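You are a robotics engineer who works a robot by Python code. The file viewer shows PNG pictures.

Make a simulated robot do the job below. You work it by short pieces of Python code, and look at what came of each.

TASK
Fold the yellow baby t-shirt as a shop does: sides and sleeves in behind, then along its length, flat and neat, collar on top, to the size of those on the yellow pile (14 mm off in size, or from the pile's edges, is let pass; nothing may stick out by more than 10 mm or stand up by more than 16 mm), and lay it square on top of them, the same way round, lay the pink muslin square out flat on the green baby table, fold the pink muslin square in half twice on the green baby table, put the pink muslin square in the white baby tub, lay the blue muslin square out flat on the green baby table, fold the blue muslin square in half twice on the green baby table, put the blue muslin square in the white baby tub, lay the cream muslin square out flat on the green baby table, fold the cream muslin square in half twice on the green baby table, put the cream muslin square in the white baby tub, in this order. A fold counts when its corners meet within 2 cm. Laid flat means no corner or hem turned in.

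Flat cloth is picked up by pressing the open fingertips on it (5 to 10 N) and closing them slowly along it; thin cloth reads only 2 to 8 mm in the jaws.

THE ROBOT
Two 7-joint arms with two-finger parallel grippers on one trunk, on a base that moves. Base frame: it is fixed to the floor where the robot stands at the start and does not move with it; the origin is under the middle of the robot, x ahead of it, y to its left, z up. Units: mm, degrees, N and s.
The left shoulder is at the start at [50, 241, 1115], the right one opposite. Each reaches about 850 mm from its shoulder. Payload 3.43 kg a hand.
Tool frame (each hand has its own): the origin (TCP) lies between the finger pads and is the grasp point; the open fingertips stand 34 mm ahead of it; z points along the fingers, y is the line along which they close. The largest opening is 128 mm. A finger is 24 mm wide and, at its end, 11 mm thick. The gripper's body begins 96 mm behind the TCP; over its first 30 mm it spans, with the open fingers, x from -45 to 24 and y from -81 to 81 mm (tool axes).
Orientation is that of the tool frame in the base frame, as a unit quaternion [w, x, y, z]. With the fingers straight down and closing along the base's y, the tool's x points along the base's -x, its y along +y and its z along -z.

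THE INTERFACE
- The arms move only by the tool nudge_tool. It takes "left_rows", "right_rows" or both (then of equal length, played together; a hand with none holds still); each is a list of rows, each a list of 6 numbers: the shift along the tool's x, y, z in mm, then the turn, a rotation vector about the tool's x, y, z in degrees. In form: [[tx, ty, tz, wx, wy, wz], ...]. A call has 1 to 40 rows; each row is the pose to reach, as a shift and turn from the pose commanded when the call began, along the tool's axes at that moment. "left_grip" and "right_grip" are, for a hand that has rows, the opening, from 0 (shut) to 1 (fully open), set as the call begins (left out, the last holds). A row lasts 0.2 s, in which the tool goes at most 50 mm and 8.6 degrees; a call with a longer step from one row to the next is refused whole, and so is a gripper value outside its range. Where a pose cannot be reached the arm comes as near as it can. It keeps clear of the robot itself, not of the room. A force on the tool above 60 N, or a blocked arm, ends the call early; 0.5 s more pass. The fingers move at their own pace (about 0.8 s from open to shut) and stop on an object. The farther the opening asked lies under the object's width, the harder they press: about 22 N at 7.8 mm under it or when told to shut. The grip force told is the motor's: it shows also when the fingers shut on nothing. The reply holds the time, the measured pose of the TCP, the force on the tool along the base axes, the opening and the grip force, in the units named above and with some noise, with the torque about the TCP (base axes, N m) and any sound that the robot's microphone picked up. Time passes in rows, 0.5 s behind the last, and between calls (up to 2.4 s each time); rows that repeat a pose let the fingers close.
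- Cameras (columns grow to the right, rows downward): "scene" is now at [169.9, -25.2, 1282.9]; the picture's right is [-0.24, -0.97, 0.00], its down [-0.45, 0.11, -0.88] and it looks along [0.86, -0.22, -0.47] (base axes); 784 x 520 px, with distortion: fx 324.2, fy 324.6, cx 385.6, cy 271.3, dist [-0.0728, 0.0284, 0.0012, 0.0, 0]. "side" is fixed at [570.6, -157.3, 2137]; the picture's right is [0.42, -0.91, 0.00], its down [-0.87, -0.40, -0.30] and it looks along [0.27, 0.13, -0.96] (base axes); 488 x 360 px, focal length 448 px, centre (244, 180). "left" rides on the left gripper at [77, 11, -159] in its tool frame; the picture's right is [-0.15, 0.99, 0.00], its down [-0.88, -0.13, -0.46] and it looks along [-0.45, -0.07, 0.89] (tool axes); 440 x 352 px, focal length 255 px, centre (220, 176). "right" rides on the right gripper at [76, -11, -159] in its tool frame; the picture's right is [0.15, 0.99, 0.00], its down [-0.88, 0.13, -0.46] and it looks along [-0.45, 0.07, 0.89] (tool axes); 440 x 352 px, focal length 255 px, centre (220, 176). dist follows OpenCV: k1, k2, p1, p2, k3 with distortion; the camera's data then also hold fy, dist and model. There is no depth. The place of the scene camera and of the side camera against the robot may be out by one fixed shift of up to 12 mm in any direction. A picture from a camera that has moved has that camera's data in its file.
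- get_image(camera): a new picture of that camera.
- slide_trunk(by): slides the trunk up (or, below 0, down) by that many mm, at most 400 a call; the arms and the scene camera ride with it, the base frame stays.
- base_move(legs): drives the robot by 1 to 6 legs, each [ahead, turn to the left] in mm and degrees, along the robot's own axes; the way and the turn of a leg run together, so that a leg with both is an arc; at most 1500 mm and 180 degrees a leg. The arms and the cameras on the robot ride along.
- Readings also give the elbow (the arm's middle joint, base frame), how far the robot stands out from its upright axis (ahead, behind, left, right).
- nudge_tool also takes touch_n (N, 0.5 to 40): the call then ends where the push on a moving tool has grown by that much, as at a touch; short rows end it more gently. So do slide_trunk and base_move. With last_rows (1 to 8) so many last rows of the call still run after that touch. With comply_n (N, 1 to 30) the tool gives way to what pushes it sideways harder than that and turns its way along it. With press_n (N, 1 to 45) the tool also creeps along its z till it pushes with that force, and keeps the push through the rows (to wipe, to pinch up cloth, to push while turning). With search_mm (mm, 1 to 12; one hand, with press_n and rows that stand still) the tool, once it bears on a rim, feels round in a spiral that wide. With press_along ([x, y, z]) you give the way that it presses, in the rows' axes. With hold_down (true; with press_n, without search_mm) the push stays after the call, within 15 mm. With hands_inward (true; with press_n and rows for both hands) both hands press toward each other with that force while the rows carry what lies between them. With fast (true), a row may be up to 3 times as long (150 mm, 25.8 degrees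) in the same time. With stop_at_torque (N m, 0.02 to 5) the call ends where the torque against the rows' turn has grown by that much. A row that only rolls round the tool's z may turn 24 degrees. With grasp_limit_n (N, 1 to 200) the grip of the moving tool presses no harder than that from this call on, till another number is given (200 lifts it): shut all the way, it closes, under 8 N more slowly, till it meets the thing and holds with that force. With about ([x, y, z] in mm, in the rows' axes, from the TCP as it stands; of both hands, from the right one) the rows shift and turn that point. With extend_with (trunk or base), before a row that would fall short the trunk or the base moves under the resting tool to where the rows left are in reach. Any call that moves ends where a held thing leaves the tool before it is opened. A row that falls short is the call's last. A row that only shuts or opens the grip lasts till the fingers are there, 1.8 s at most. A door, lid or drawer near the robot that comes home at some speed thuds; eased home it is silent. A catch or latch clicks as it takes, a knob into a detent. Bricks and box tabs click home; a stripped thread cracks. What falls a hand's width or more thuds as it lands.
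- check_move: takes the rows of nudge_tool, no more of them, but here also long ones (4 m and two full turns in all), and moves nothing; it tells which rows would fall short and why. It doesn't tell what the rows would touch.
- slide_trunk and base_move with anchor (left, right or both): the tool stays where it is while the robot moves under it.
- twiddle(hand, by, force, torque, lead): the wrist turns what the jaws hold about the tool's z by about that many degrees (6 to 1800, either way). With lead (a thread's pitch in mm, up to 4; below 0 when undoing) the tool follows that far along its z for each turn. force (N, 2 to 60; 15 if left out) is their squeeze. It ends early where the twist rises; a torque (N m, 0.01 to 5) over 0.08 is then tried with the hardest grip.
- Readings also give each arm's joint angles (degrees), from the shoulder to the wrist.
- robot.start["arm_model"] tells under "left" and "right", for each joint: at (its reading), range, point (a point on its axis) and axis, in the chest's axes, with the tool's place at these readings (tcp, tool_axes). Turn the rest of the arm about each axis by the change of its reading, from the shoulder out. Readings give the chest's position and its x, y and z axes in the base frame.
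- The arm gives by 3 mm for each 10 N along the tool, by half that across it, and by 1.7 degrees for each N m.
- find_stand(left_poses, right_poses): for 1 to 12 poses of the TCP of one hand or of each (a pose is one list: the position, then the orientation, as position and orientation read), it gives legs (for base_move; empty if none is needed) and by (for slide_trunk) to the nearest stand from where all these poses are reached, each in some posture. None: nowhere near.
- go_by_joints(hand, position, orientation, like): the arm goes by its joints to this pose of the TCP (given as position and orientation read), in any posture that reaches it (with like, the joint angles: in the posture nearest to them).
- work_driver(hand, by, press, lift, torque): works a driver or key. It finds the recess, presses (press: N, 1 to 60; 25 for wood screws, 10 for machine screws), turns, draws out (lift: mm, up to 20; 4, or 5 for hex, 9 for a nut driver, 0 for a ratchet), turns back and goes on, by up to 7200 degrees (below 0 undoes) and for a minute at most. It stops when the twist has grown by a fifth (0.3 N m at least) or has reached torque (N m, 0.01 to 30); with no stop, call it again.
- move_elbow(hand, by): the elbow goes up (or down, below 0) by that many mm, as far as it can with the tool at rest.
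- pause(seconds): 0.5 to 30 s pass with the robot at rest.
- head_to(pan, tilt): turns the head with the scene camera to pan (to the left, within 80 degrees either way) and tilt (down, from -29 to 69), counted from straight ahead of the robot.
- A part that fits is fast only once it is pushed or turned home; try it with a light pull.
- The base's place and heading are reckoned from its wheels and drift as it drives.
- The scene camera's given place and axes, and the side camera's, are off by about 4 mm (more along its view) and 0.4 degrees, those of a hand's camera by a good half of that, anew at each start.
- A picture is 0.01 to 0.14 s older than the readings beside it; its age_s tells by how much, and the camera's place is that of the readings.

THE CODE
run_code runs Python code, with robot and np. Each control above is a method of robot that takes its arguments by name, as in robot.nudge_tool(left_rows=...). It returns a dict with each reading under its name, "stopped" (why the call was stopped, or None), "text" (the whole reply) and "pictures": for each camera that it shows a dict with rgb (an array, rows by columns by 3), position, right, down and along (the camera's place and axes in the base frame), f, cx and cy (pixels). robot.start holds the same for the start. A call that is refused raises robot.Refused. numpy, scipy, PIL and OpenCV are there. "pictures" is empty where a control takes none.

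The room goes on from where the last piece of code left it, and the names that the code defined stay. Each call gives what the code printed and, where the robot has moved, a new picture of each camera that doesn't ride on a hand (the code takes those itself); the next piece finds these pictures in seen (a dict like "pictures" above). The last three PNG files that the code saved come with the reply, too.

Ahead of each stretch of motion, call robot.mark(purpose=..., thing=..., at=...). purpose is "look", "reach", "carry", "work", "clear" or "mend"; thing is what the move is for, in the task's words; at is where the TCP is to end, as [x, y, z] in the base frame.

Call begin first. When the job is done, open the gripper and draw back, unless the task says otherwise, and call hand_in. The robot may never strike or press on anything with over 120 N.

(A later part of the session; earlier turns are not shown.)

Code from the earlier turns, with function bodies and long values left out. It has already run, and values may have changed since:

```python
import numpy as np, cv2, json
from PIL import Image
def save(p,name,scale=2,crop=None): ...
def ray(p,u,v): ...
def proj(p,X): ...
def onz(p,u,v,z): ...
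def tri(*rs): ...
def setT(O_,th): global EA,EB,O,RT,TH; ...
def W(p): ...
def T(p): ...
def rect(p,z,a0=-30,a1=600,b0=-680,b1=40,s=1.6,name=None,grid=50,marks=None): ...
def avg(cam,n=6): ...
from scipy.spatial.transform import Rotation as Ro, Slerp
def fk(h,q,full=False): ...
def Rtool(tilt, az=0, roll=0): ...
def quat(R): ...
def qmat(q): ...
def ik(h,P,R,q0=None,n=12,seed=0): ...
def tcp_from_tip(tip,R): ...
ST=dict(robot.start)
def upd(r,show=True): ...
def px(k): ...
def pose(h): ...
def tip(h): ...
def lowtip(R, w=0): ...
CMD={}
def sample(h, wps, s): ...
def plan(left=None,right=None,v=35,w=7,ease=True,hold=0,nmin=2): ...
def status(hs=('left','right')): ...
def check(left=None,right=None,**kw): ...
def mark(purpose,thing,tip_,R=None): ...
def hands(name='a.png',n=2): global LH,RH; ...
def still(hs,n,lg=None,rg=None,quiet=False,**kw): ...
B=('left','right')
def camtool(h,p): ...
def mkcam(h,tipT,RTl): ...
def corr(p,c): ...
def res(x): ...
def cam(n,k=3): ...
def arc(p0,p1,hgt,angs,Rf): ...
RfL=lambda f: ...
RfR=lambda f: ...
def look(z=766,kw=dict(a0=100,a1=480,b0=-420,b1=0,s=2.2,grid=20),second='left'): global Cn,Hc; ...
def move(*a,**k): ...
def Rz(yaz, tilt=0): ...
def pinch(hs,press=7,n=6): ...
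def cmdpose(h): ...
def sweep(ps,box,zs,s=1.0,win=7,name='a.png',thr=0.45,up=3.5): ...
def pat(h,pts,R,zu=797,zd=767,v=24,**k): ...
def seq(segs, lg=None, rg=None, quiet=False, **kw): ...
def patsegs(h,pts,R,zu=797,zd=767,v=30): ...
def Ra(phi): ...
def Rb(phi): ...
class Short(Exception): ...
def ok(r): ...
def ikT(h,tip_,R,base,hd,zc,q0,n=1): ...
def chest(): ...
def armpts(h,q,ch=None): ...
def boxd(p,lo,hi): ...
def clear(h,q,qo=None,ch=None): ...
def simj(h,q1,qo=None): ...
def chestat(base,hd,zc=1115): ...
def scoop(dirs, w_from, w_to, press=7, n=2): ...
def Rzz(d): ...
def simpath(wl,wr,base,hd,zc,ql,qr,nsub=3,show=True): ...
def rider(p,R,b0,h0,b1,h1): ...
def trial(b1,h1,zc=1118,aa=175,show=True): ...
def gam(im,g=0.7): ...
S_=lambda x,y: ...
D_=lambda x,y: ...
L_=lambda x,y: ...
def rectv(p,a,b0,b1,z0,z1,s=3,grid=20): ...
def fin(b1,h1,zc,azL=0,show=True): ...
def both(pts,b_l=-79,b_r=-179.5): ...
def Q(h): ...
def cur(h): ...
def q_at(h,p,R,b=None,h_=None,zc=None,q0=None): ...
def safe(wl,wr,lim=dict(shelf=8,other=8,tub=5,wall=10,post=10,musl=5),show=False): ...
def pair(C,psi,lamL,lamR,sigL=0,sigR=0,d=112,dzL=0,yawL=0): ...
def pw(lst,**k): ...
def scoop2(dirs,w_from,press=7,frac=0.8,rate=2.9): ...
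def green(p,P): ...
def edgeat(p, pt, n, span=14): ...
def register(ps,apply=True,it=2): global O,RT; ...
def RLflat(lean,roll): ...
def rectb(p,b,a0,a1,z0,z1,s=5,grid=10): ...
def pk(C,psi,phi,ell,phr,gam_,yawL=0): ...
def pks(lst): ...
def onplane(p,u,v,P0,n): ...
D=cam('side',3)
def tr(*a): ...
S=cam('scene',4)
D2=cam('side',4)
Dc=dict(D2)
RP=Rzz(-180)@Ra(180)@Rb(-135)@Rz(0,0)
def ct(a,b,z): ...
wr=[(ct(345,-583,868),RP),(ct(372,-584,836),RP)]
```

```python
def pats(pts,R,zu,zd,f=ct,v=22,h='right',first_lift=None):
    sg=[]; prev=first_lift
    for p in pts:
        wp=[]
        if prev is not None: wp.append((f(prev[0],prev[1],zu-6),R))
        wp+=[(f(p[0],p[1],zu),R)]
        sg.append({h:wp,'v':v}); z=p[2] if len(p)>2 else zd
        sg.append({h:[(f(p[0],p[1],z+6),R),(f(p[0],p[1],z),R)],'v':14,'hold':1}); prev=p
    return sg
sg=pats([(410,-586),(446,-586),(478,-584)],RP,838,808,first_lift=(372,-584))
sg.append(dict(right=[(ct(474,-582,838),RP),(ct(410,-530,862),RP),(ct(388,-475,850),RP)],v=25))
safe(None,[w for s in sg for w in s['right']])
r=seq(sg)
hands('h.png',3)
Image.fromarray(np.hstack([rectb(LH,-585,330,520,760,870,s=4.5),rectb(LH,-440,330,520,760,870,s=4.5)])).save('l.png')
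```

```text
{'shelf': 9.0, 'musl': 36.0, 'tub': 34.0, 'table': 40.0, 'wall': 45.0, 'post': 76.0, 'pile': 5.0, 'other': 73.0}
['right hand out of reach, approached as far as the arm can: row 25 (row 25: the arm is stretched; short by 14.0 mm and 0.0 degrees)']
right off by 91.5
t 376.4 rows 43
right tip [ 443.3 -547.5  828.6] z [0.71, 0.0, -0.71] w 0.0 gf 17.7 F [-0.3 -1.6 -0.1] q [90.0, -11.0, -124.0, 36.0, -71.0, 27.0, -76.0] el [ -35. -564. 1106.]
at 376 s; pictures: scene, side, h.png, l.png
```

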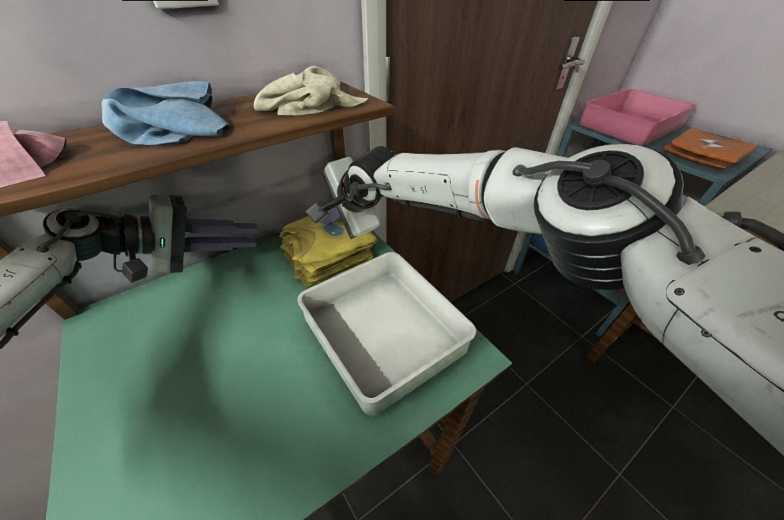

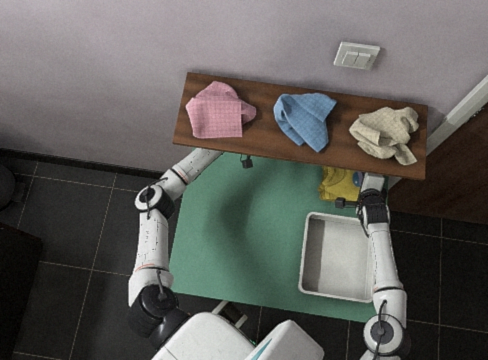

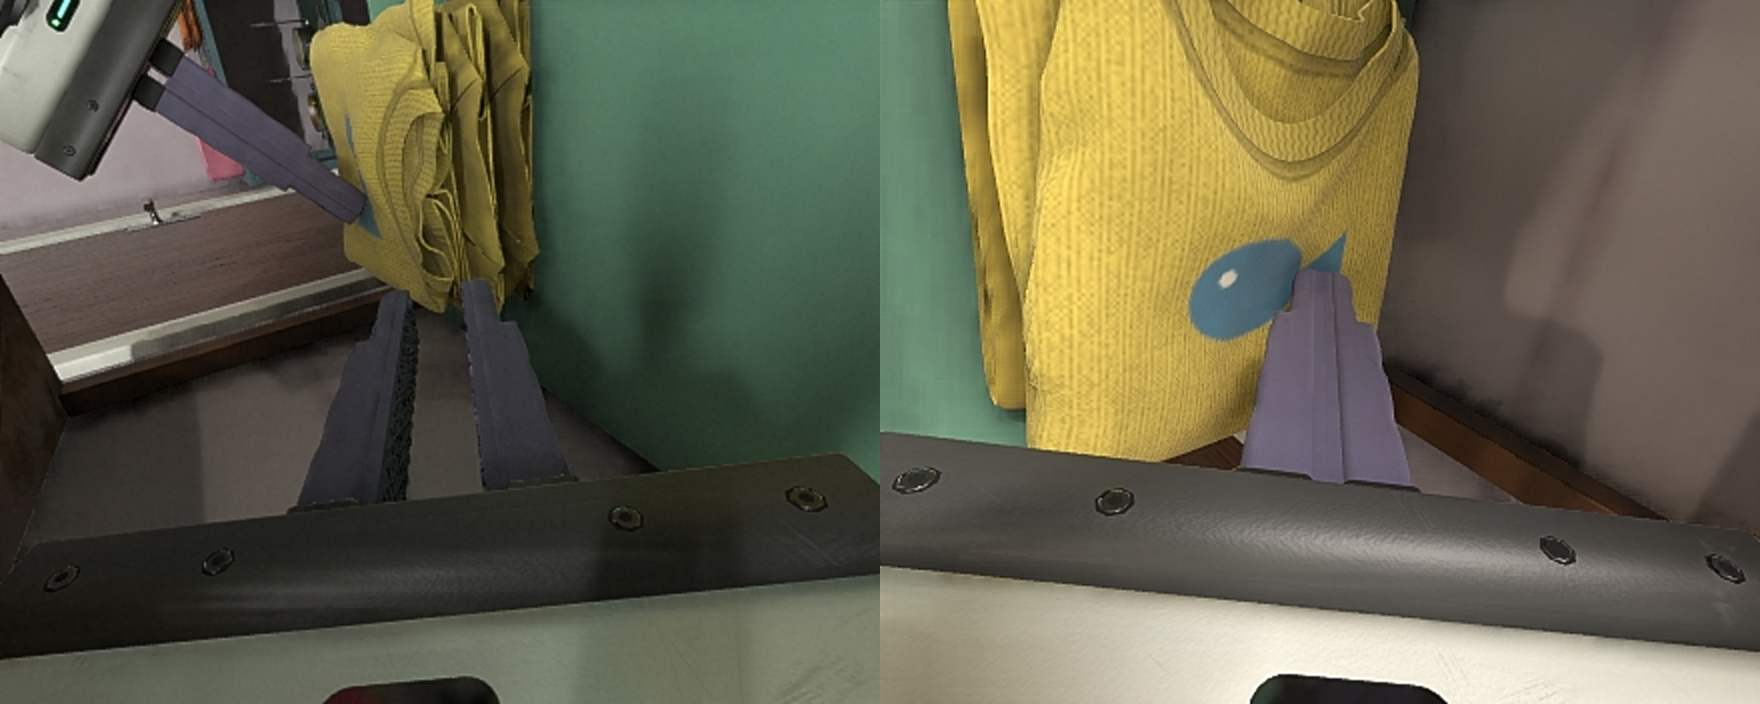

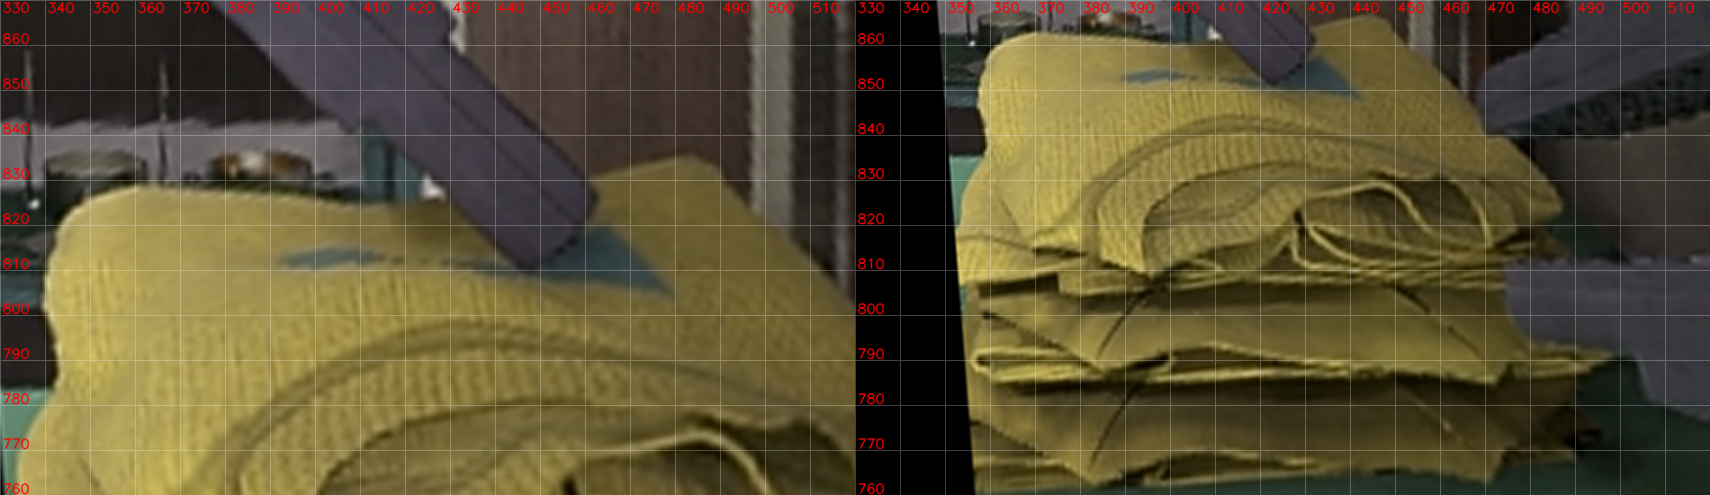

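```python
def seqposes(segs):
    hs=[h for h in B if any(h in s for s in segs)]
    for h in hs:
        if CMD.get(h) is not None and np.linalg.norm(pose(h)[0]-CMD[h][0])>1.2 and abs(ST[h+'_ft_force'][2])<2.5: CMD[h]=None
    start={h:cmdpose(h) for h in hs}; saved=dict(CMD); poses={h:[] for h in hs}
    for h in hs: CMD[h]=start[h]
    try:
        for s in segs:
            s=dict(s); cu={h:CMD[h] for h in hs}
            rows,ends=plan(**s); n=len(next(iter(rows.values())))
            for h in hs:
                p0,R0=cu[h]
                if h in ends:
                    poses[h]+=[(p0+R0@np.array(r[:3]),R0@Ro.from_rotvec(np.radians(r[3:])).as_matrix()) for r in rows[h+'_rows']]; CMD[h]=ends[h]
                else: poses[h]+=[cu[h]]*n
        end={h:CMD[h] for h in hs}
    finally:
        CMD.clear(); CMD.update(saved)
    return hs,start,poses,end
def relrows(p0R0,ps):
    p0,R0=p0R0
    return [[float(round(x,2)) for x in np.r_[R0.T@(p-p0),np.degrees(Ro.from_matrix(R0.T@R).as_rotvec())]] for p,R in ps]
def reach(segs):
    hs,start,poses,end=seqposes(segs); N=len(poses[hs[0]]); idx=np.unique(np.linspace(0,N-1,min(N,40)).round().astype(int))
    t=robot.check_move(**{h+'_rows':relrows(start[h],[poses[h][i] for i in idx]) for h in hs})['text']
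    return N,t
def seq(segs,lg=None,rg=None,quiet=False,chk=True,**kw):
    if chk:
        N,t=reach(segs)
        if 'every row is in reach' not in t: print(N,t); raise Short('reach')
    hs,start,poses,end=seqposes(segs); N=len(poses[hs[0]]); i=0; bad=False
    while i<N:
        a={h+'_rows':relrows(start[h] if i==0 else poses[h][i-1],poses[h][i:i+40]) for h in hs}
        if lg is not None and i==0: a['left_grip']=float(lg/128)
        if rg is not None and i==0: a['right_grip']=float(rg/128)
        r=upd(robot.nudge_tool(**a,**kw)); i+=40
        ex=[l for l in r['text'].split('\n') if l.split(':')[0] not in robot.start and 'joints allow' not in l and 'mean force' not in l]
        if ex: print(ex)
        if r['stopped'] or 'out of reach' in r['text']: bad=True; break
    for h in hs:
        CMD[h]=end[h]; err=np.linalg.norm(pose(h)[0]-CMD[h][0])
        if bad or err>4: print(h,'off by',round(err,1)); CMD[h]=None
    if not quiet: print('t',ST['t'],'rows',N); status(hs)
    return r
def RPt(el,yaw=0): return Rzz(yaw)@Rzz(-180)@Ra(180)@Rb(-90-el)@Rz(0,0)
def ctf(R):
    y=R[:,1]*np.sign(R[2,1])
    return lambda a,b,z: np.array([a,b,z],float)+11.3*y
R33=RPt(33,-8); f33=ctf(R33); print(f33(0,0,0))
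sg=[dict(right=[(cur('right')[0]+np.array([0,0,16.]),RP),(f33(470,-580,846),R33)],v=20)]
sg+=pats([(478,-590),(456,-593)],R33,840,808,f=f33)
safe(None,[w for s in sg for w in s['right']],show=True); print(reach(sg))
```

```text
[ 6.1 -0.9  9.5]
0 0.0 e 0.0 0.0 [  42   40  -25   62  -76   62 -159] [  83   -8 -101   36  -97   35  -74] [38, 60, 48, 52, 45, 76, 17, 135]
0 1.0 e 0.0 0.0 [  41   38  -21   62  -80   64 -159] [  82   -7  -91   38 -106   39  -74] [26, 50, 64, 64, 45, 76, 33, 134]
1 1.0 e 0.0 0.0 [  41   38  -21   62  -80   64 -159] [  80   -8  -97   34 -123   26  -53] [36, 59, 58, 64, 45, 76, 42, 155]
2 1.0 e 0.0 0.0 [  41   38  -21   62  -80   64 -159] [  79  -13  -94   23 -113   24  -66] [38, 60, 59, 64, 45, 76, 36, 150]
3 1.0 e 0.0 0.3 [  41   38  -21   62  -80   64 -159] [  75  -19  -90    8 -103   20  -84] [38, 60, 40, 45, 45, 76, 10, 141]
4 0.67 e 0.0 1.2 [  41   38  -21   62  -80   64 -159] [  75  -20  -89    8 -103   19  -85] [38, 60, 36, 41, 45, 76, 6, 139]
4 1.0 e 0.0 1.7 [  41   38  -21   62  -80   64 -159] [  74  -20  -89    8 -103   19  -85] [38, 60, 34, 39, 45, 76, 4, 138]
5 1.0 e 0.0 0.0 [  41   38  -21   62  -80   64 -159] [  78  -14  -94   21 -112   23  -68] [38, 60, 56, 64, 45, 76, 30, 147]
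6 1.0 e 0.0 0.0 [  41   38  -21   62  -80   64 -159] [  80   -3  -97   41 -128   27  -47] [38, 60, 44, 64, 45, 76, 36, 169]
7 1.0 e 0.0 0.0 [  41   38  -21   62  -80   64 -159] [  77   -5  -97   37 -129   24  -48] [38, 60, 27, 45, 45, 76, 10, 157]
8 1.0 e 0.0 0.0 [  41   38  -21   62  -80   64 -159] [  76   -5  -97   36 -129   24  -48] [38, 60, 25, 39, 45, 76, 4, 154]
{'shelf': 26.0, 'musl': 50.0, 'tub': 25.0, 'table': 39.0, 'wall': 45.0, 'post': 76.0, 'pile': 4.0, 'other': 134.0}
(26, "right hand would fall short: row 12, 13, 14, 15, 16 (row 12: the arm would meet the robot's body; short by 4.0 mm and 0.0 degrees; another posture of the arm reaches the last pose; with extend_with the robot looks for a place from which the rows are in reach)")
at 376 s; pictures: scene, side
```

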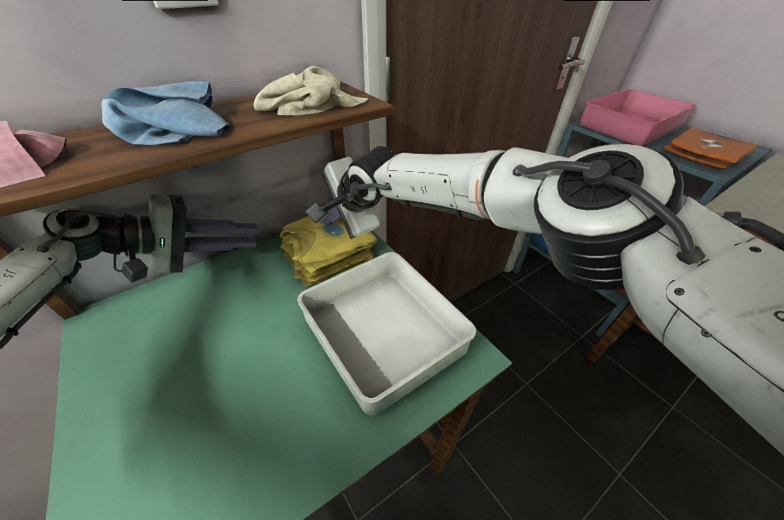

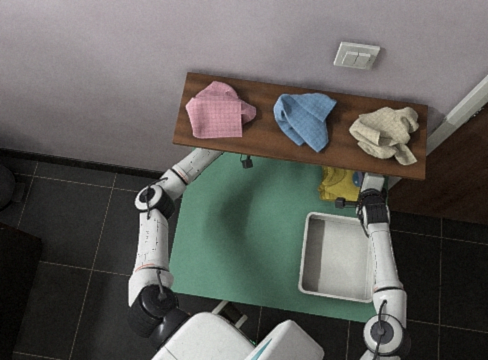

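```python
for el,yw,af in [(30,-8,476),(29,-4,476),(30,-12,476),(30,-8,473)]:
    R33=RPt(el,yw); f33=ctf(R33)
    sg=[dict(right=[(cur('right')[0]+np.array([0,0,16.]),RP),(f33(af-4,-582,846),R33)],v=20)]
    sg+=pats([(af,-590),(454,-593)],R33,840,808,f=f33)
    print(el,yw,af); safe(None,[w for s in sg for w in s['right']]); print(reach(sg))
```

```text
30 -8 476
{'shelf': 26.0, 'musl': 50.0, 'tub': 21.0, 'table': 38.0, 'wall': 45.0, 'post': 76.0, 'pile': 3.0, 'other': 134.0}
(26, 'every row is in reach')
29 -4 476
{'shelf': 26.0, 'musl': 50.0, 'tub': 21.0, 'table': 38.0, 'wall': 45.0, 'post': 76.0, 'pile': 3.0, 'other': 134.0}
(26, 'every row is in reach')
30 -12 476
{'shelf': 26.0, 'musl': 50.0, 'tub': 21.0, 'table': 38.0, 'wall': 45.0, 'post': 76.0, 'pile': 3.0, 'other': 129.0}
(26, 'every row is in reach')
30 -8 473
{'shelf': 26.0, 'musl': 50.0, 'tub': 21.0, 'table': 38.0, 'wall': 45.0, 'post': 76.0, 'pile': 3.0, 'other': 134.0}
(26, 'every row is in reach')
at 376 s; pictures: scene, side
```

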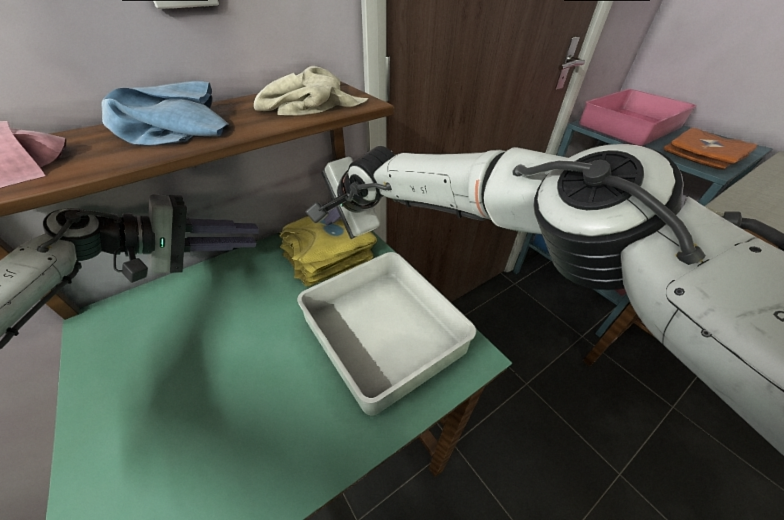

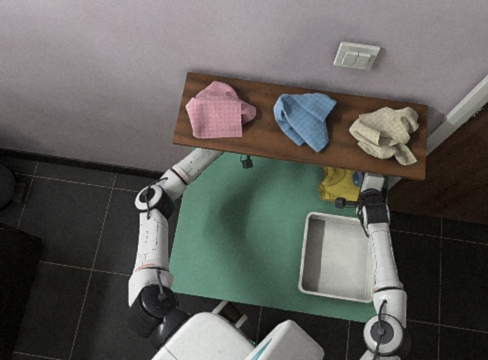

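```python
R30=RPt(30,-8); f30=ctf(R30); R34=RPt(35,-8); f34=ctf(R34); f45=ctf(RP)
sg=[dict(right=[(cur('right')[0]+np.array([0,0,16.]),RP),(f30(476,-590,842),R30)],v=20),
    dict(right=[(f30(476,-590,814),R30),(f30(476,-590,808),R30)],v=14,hold=1),
    dict(right=[(f30(474,-590,832),R30),(f34(452,-593,836),R34)],v=22),
    dict(right=[(f34(452,-593,813),R34),(f34(452,-593,807),R34)],v=14,hold=1),
    dict(right=[(f34(448,-592,838),R34),(f45(356,-588,838),RP)],v=30),
    dict(right=[(f45(356,-588,814),RP),(f45(356,-588,808),RP)],v=14,hold=1),
    dict(right=[(f45(356,-586,838),RP),(f45(375,-500,848),RP),(f45(388,-466,838),RP)],v=30)]
safe(None,[w for s in sg for w in s['right']])
mark('work','yellow baby t-shirt',f30(476,-590,808),R30)
r=seq(sg)
hands('h.png',3)
Image.fromarray(np.hstack([rectb(LH,-585,330,520,760,870,s=4.5),rectb(LH,-440,330,520,760,870,s=4.5)])).save('l.png')
```

```text
{'shelf': 26.0, 'musl': 50.0, 'tub': 23.0, 'table': 38.0, 'wall': 45.0, 'post': 76.0, 'pile': 3.0, 'other': 65.0}
t 386.2 rows 44
right tip [ 396.3 -466.4  845.8] z [0.71, -0.0, -0.71] w 0.0 gf 17.6 F [-2.1 -2.8  0.1] q [96.0, -4.0, -116.0, 65.0, -112.0, 35.0, -34.0] el [ -49. -593. 1137.]
at 386 s; pictures: scene, side, h.png, l.png
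```

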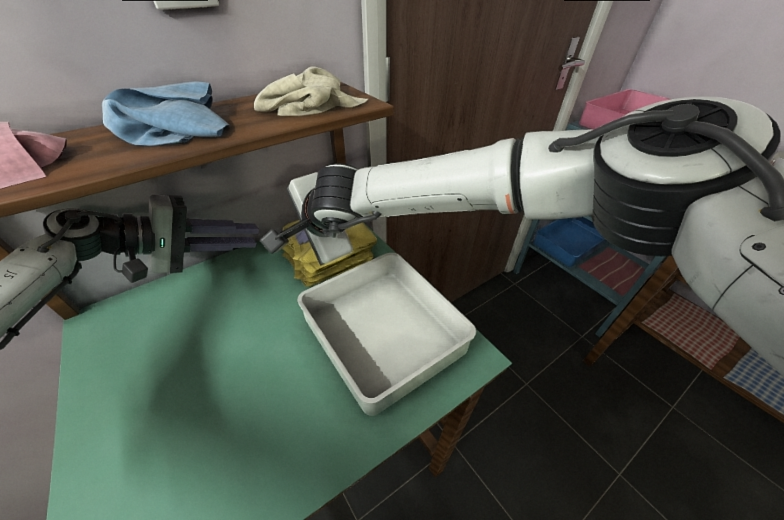

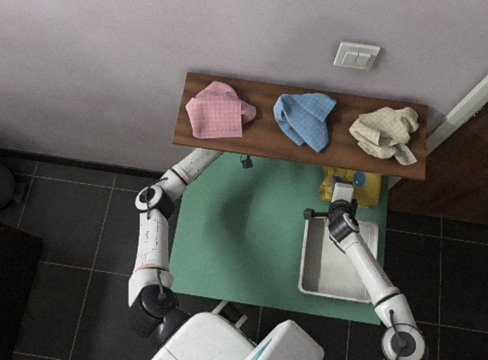

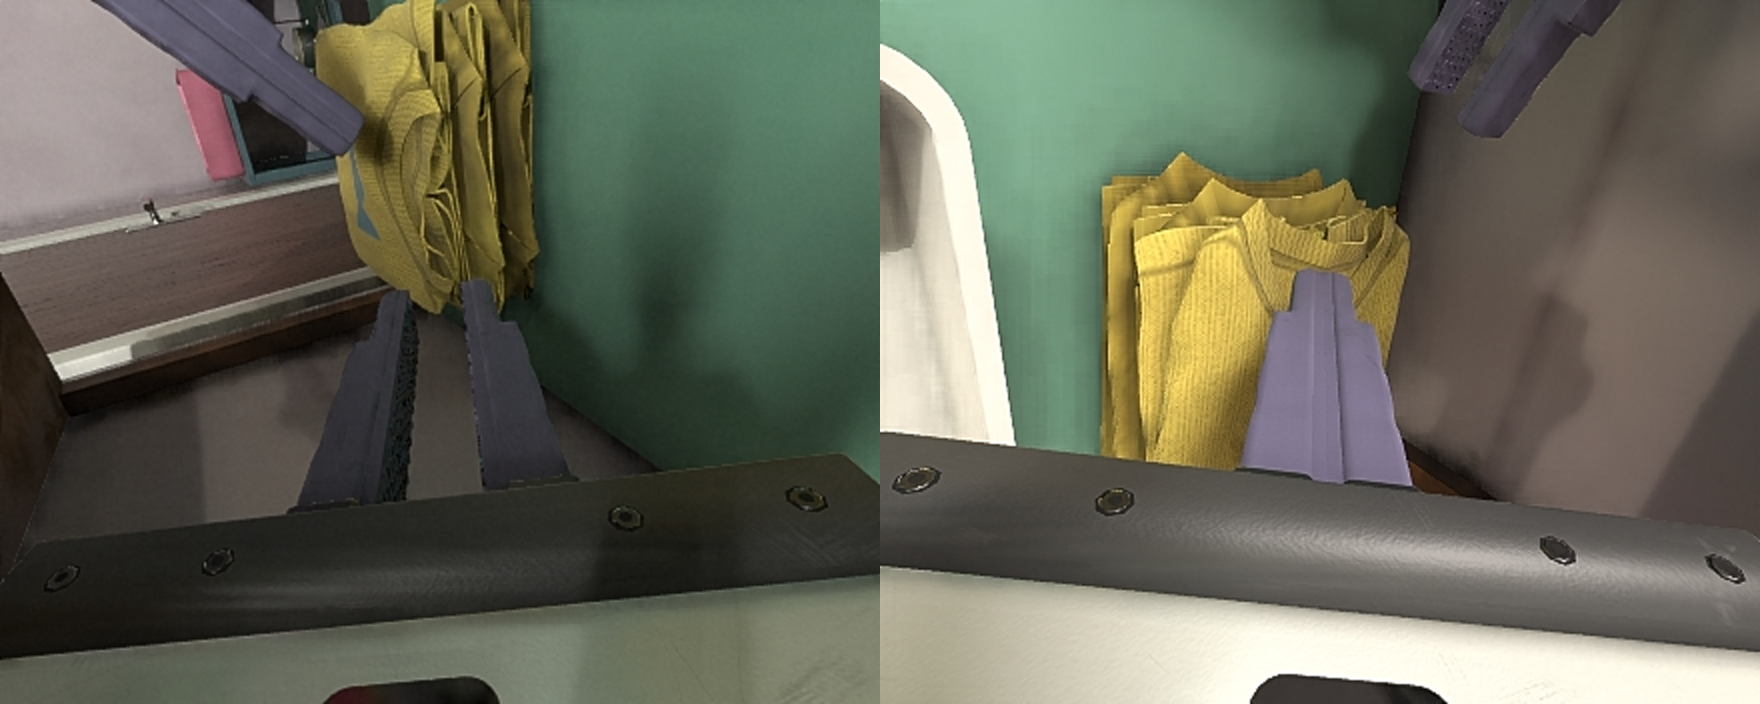

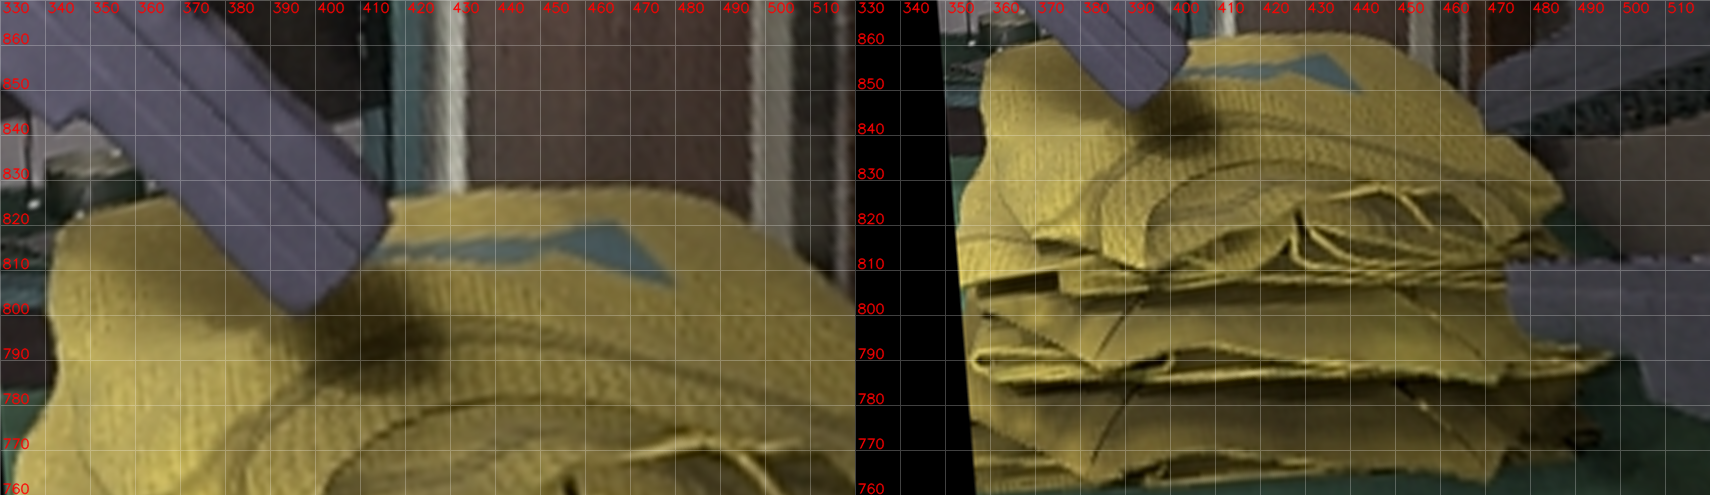

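```python
mark('work','yellow baby t-shirt',f45(372,-468,811),RP)
r=seq([dict(right=[(f45(388,-468,818),RP),(f45(387,-468,811),RP)],v=12,hold=1),dict(right=[(f45(372,-468,810.5),RP)],v=5,hold=2)])
hands('h.png',3)
Image.fromarray(np.hstack([rectb(LH,-465,330,520,760,870,s=4.5),rectb(LH,-440,330,520,760,870,s=4.5)])).save('l.png')
```

```text
t 389.1 rows 14
right tip [ 380.4 -468.6  818.2] z [0.71, -0.0, -0.7] w 0.0 gf 17.9 F [-0.1 -1.4 -0.4] q [94.0, -2.0, -117.0, 69.0, -120.0, 34.0, -27.0] el [ -53. -604. 1125.]
at 389 s; pictures: scene, side, h.png, l.png
```

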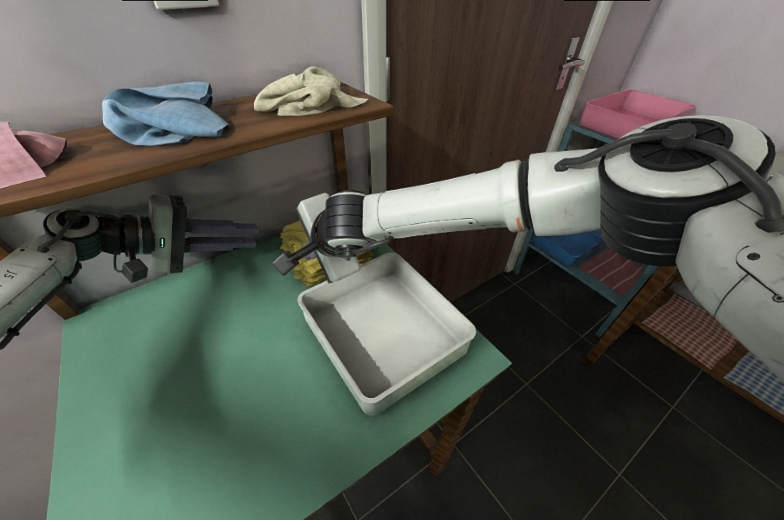

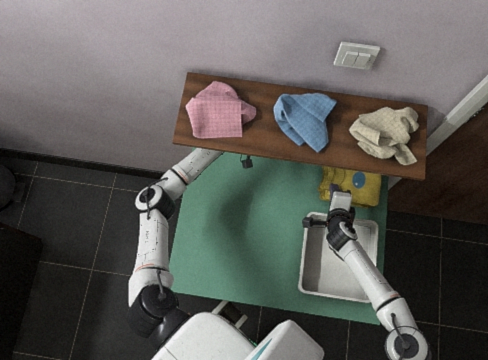

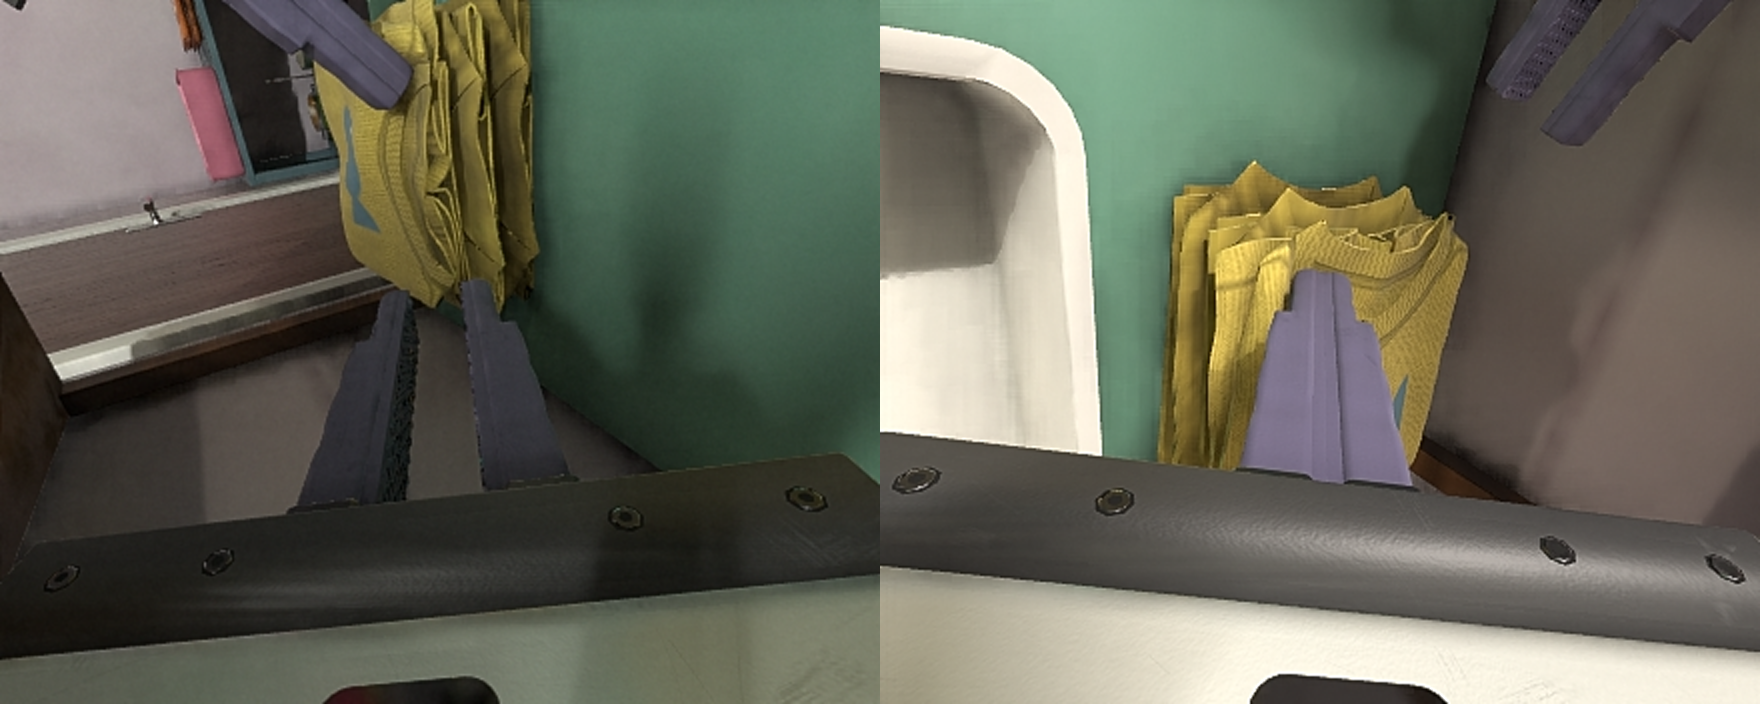

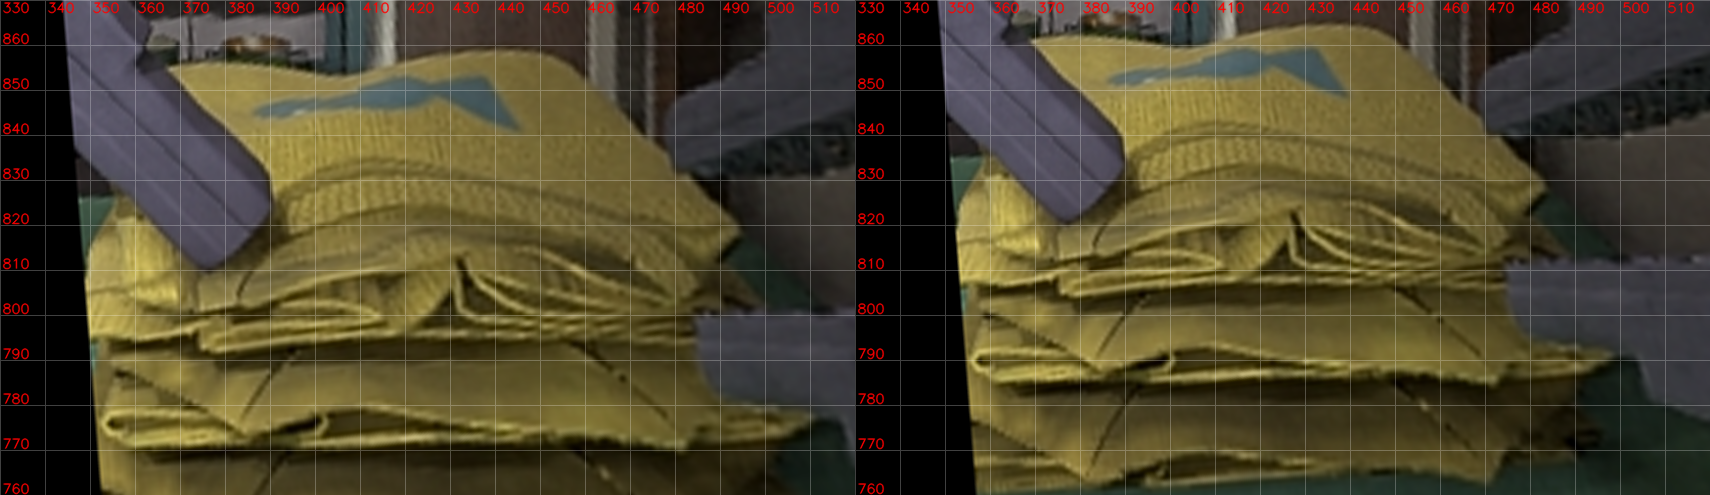

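```python
sg=[dict(right=[(f45(372,-468,826),RP),(f45(361,-467,826),RP)],v=14),dict(right=[(f45(360,-467,808),RP)],v=10,hold=1)]
sg2=[dict(right=[(f45(358,-467,836),RP),(f45(320,-510,885),RP),(f45(280,-585,925),RP)],v=30)]
safe(None,[w for s in sg+sg2 for w in s['right']])
mark('work','yellow baby t-shirt',f45(360,-467,808),RP)
r=seq(sg)
mark('clear','yellow baby t-shirt',f45(280,-585,925),RP)
r=seq(sg2)
hands('h.png',4); S=cam('scene',4); save(S,'s.png',7,(250,180,410,310)); D2=cam('side',4)
Image.fromarray(np.vstack([np.hstack([rectb(LH,-585,330,520,760,870,s=4.5),rectb(LH,-450,330,520,760,870,s=4.5)])[:,:1700],np.hstack([rect(D,798,310,480,-650,-390,s=3.5,grid=25),rect(D2,818,310,480,-650,-390,s=3.5,grid=25)])[:,:1700]])).save('l.png')
```

```text
{'shelf': 38.0, 'musl': 60.0, 'tub': 34.0, 'table': 40.0, 'wall': 45.0, 'post': 75.0, 'pile': 5.0, 'other': 79.0}
t 391.0 rows 9
right tip [ 368.7 -467.5  816.2] z [0.71, -0.0, -0.7] w 0.0 gf 17.3 F [-1.  -1.3  0.8] q [94.0, -1.0, -117.0, 73.0, -123.0, 35.0, -24.0] el [ -58. -612. 1126.]
t 393.2 rows 9
right tip [ 288.  -584.9  933.1] z [0.71, 0.0, -0.7] w 0.0 gf 17.4 F [-0.5 -1.7 -0.8] q [111.0, 25.0, -117.0, 95.0, -107.0, 35.0, -40.0] el [-166. -702. 1212.]
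at 393 s; pictures: scene, side, h.png, s.png, l.png
```

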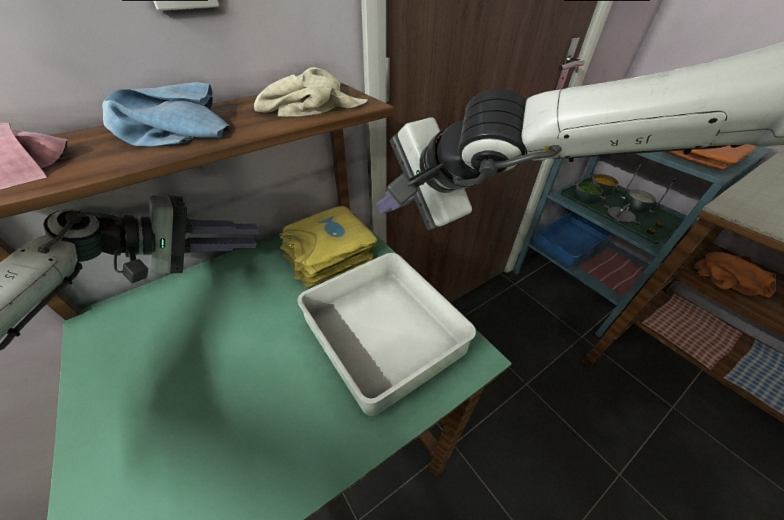

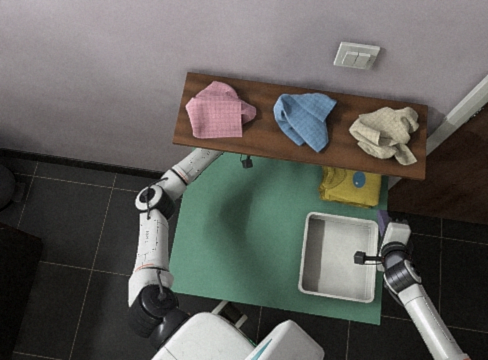

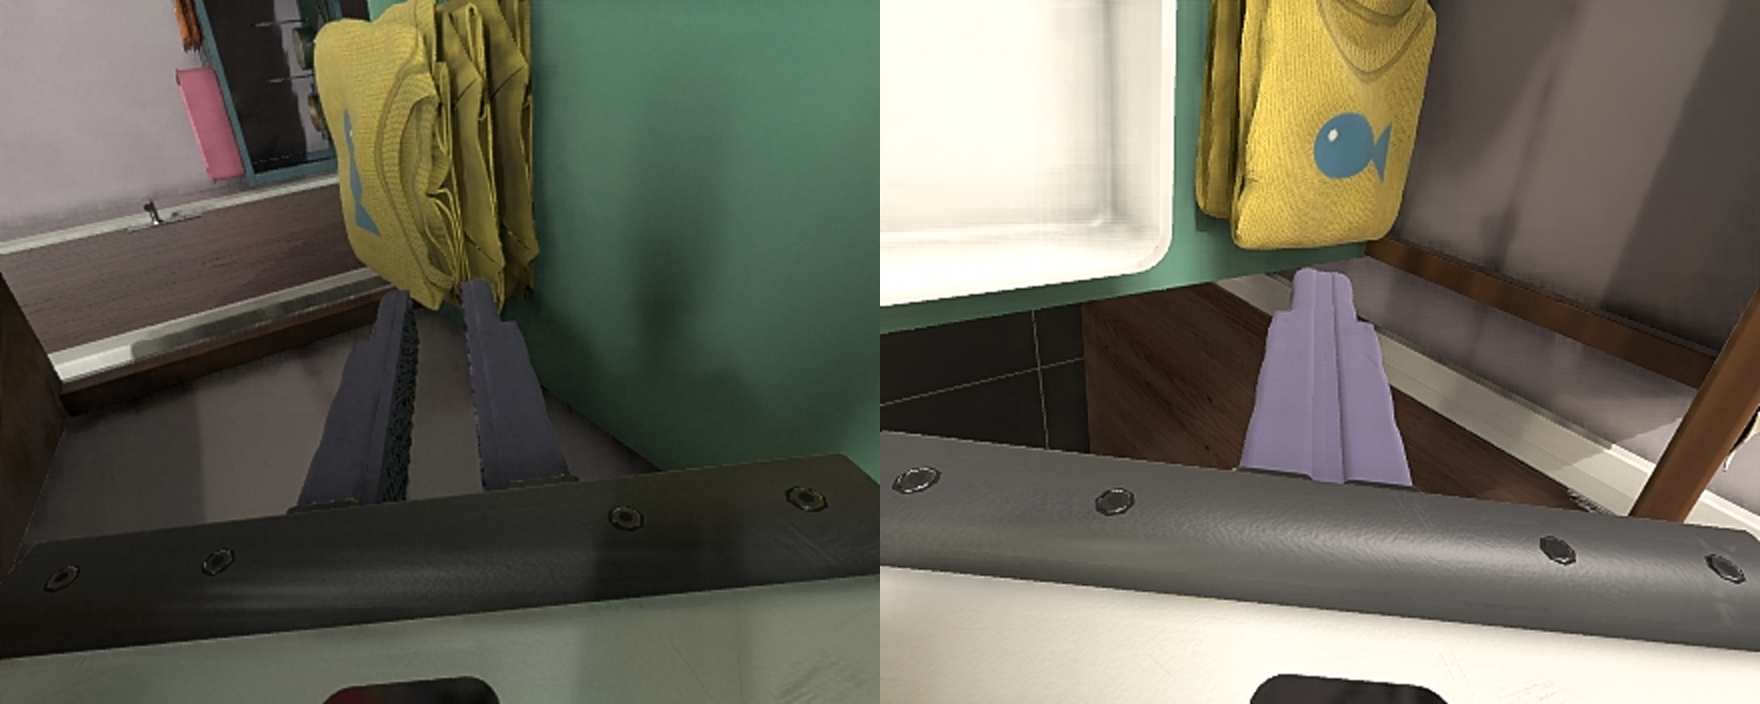

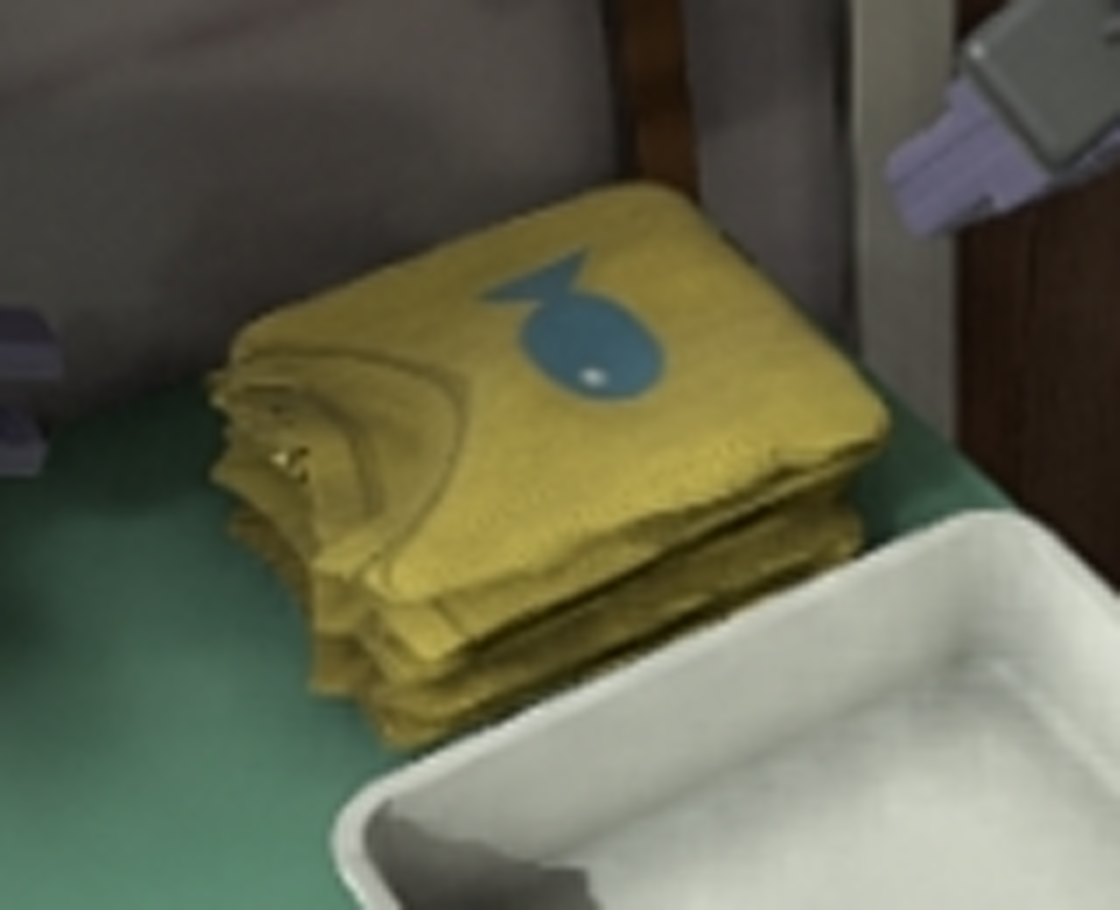

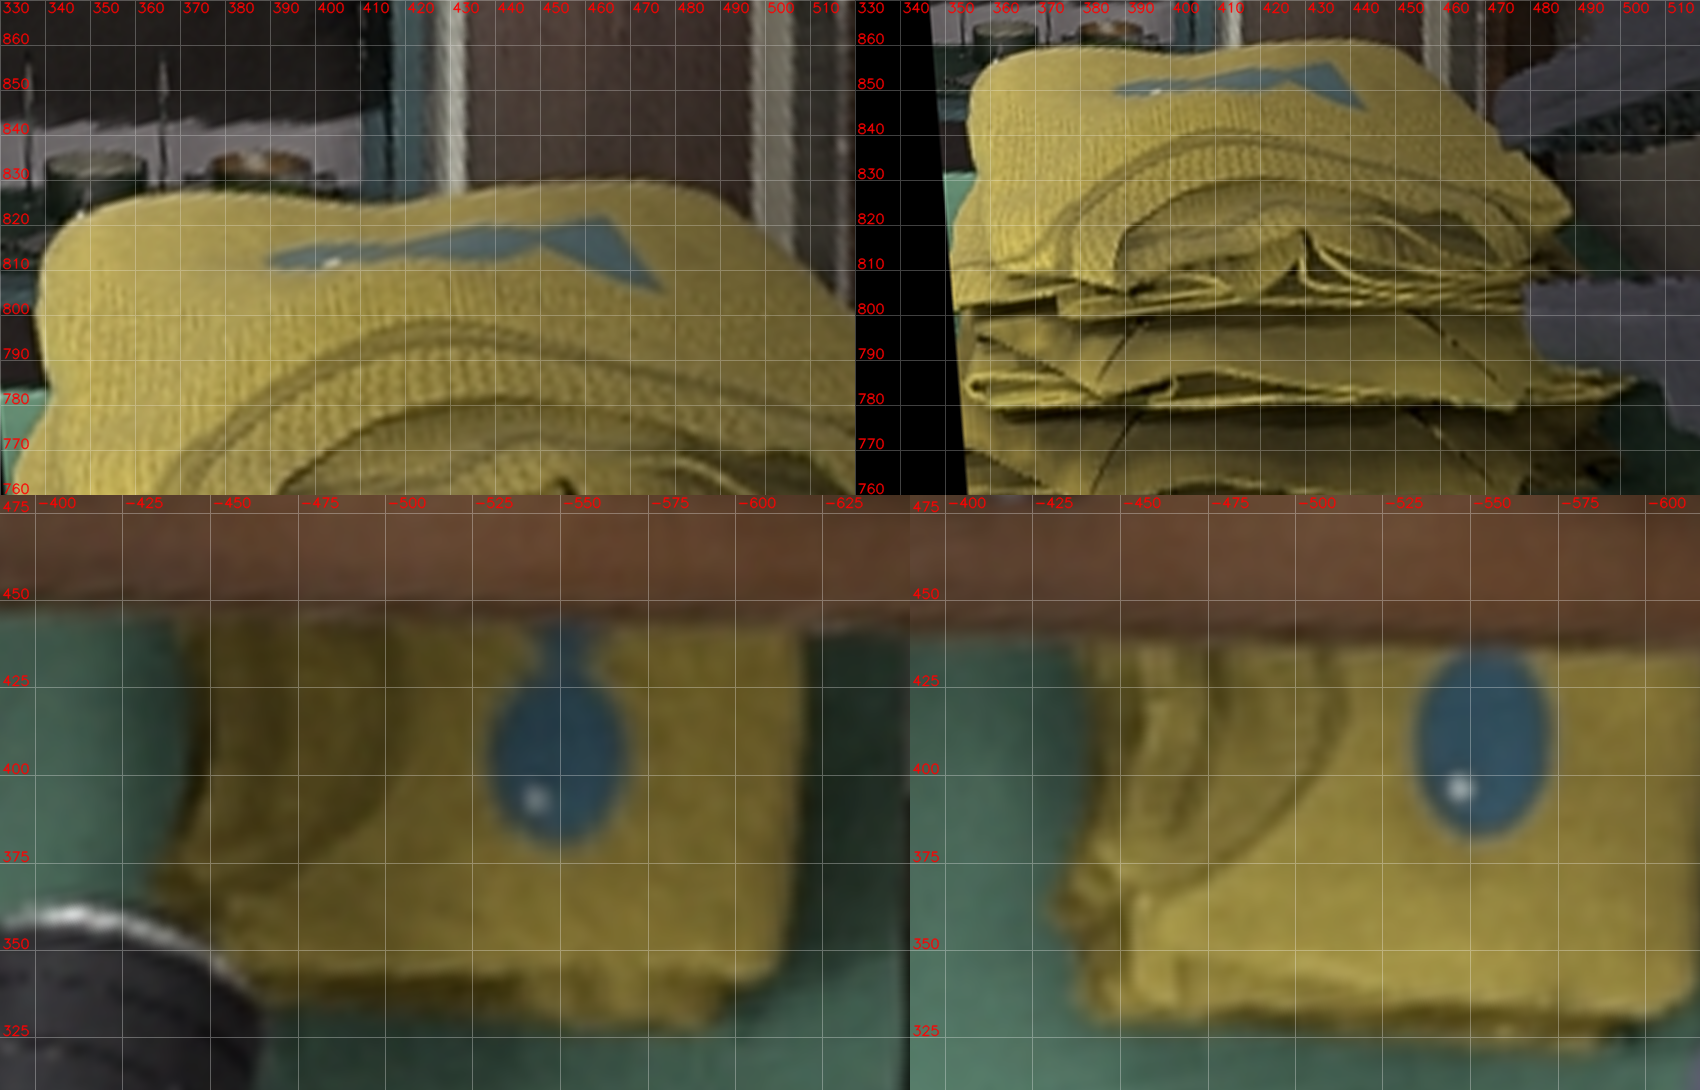

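```python
sg=[dict(right=[(f45(345,-500,868),RP),(f45(375,-469,830),RP)],v=32),
    dict(right=[(f45(375,-469,809.5),RP)],v=10,hold=1),dict(right=[(f45(361,-469,808),RP)],v=5,hold=2)]
safe(None,[w for s in sg for w in s['right']])
mark('work','yellow baby t-shirt',f45(361,-469,808),RP)
r=seq(sg)
hands('g.png',2)
mark('clear','yellow baby t-shirt',f45(300,-520,905),RP)
r=seq([dict(right=[(f45(360,-469,830),RP),(f45(335,-490,868),RP),(f45(300,-520,905),RP)],v=28)])
hands('h.png',4); D2=cam('side',4)
Image.fromarray(np.vstack([np.hstack([rectb(LH,-585,330,520,760,870,s=4.5),rectb(LH,-450,330,520,760,870,s=4.5)])[:,:1700],np.hstack([rect(RH,808,310,480,-650,-390,s=3.5,grid=25),rect(D2,810,310,480,-650,-390,s=3.5,grid=25)])[:,:1700]])).save('l.png')
```

```text
{'shelf': 38.0, 'musl': 60.0, 'tub': 34.0, 'table': 40.0, 'wall': 45.0, 'post': 76.0, 'pile': 5.0, 'other': 77.0}
t 397.5 rows 21
right tip [ 369.1 -469.3  815.8] z [0.71, -0.0, -0.7] w 0.0 gf 17.3 F [ 0.5 -1.9 -0.4] q [94.0, -0.0, -117.0, 73.0, -123.0, 35.0, -24.0] el [ -58. -612. 1126.]
t 399.4 rows 7
right tip [ 308.4 -520.2  913.2] z [0.71, 0.0, -0.71] w 0.0 gf 17.3 F [ 0.2 -1.6 -1. ] q [108.0, 16.0, -115.0, 94.0, -115.0, 39.0, -27.0] el [-123. -674. 1201.]
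at 399 s; pictures: scene, side, g.png, h.png, l.png
```

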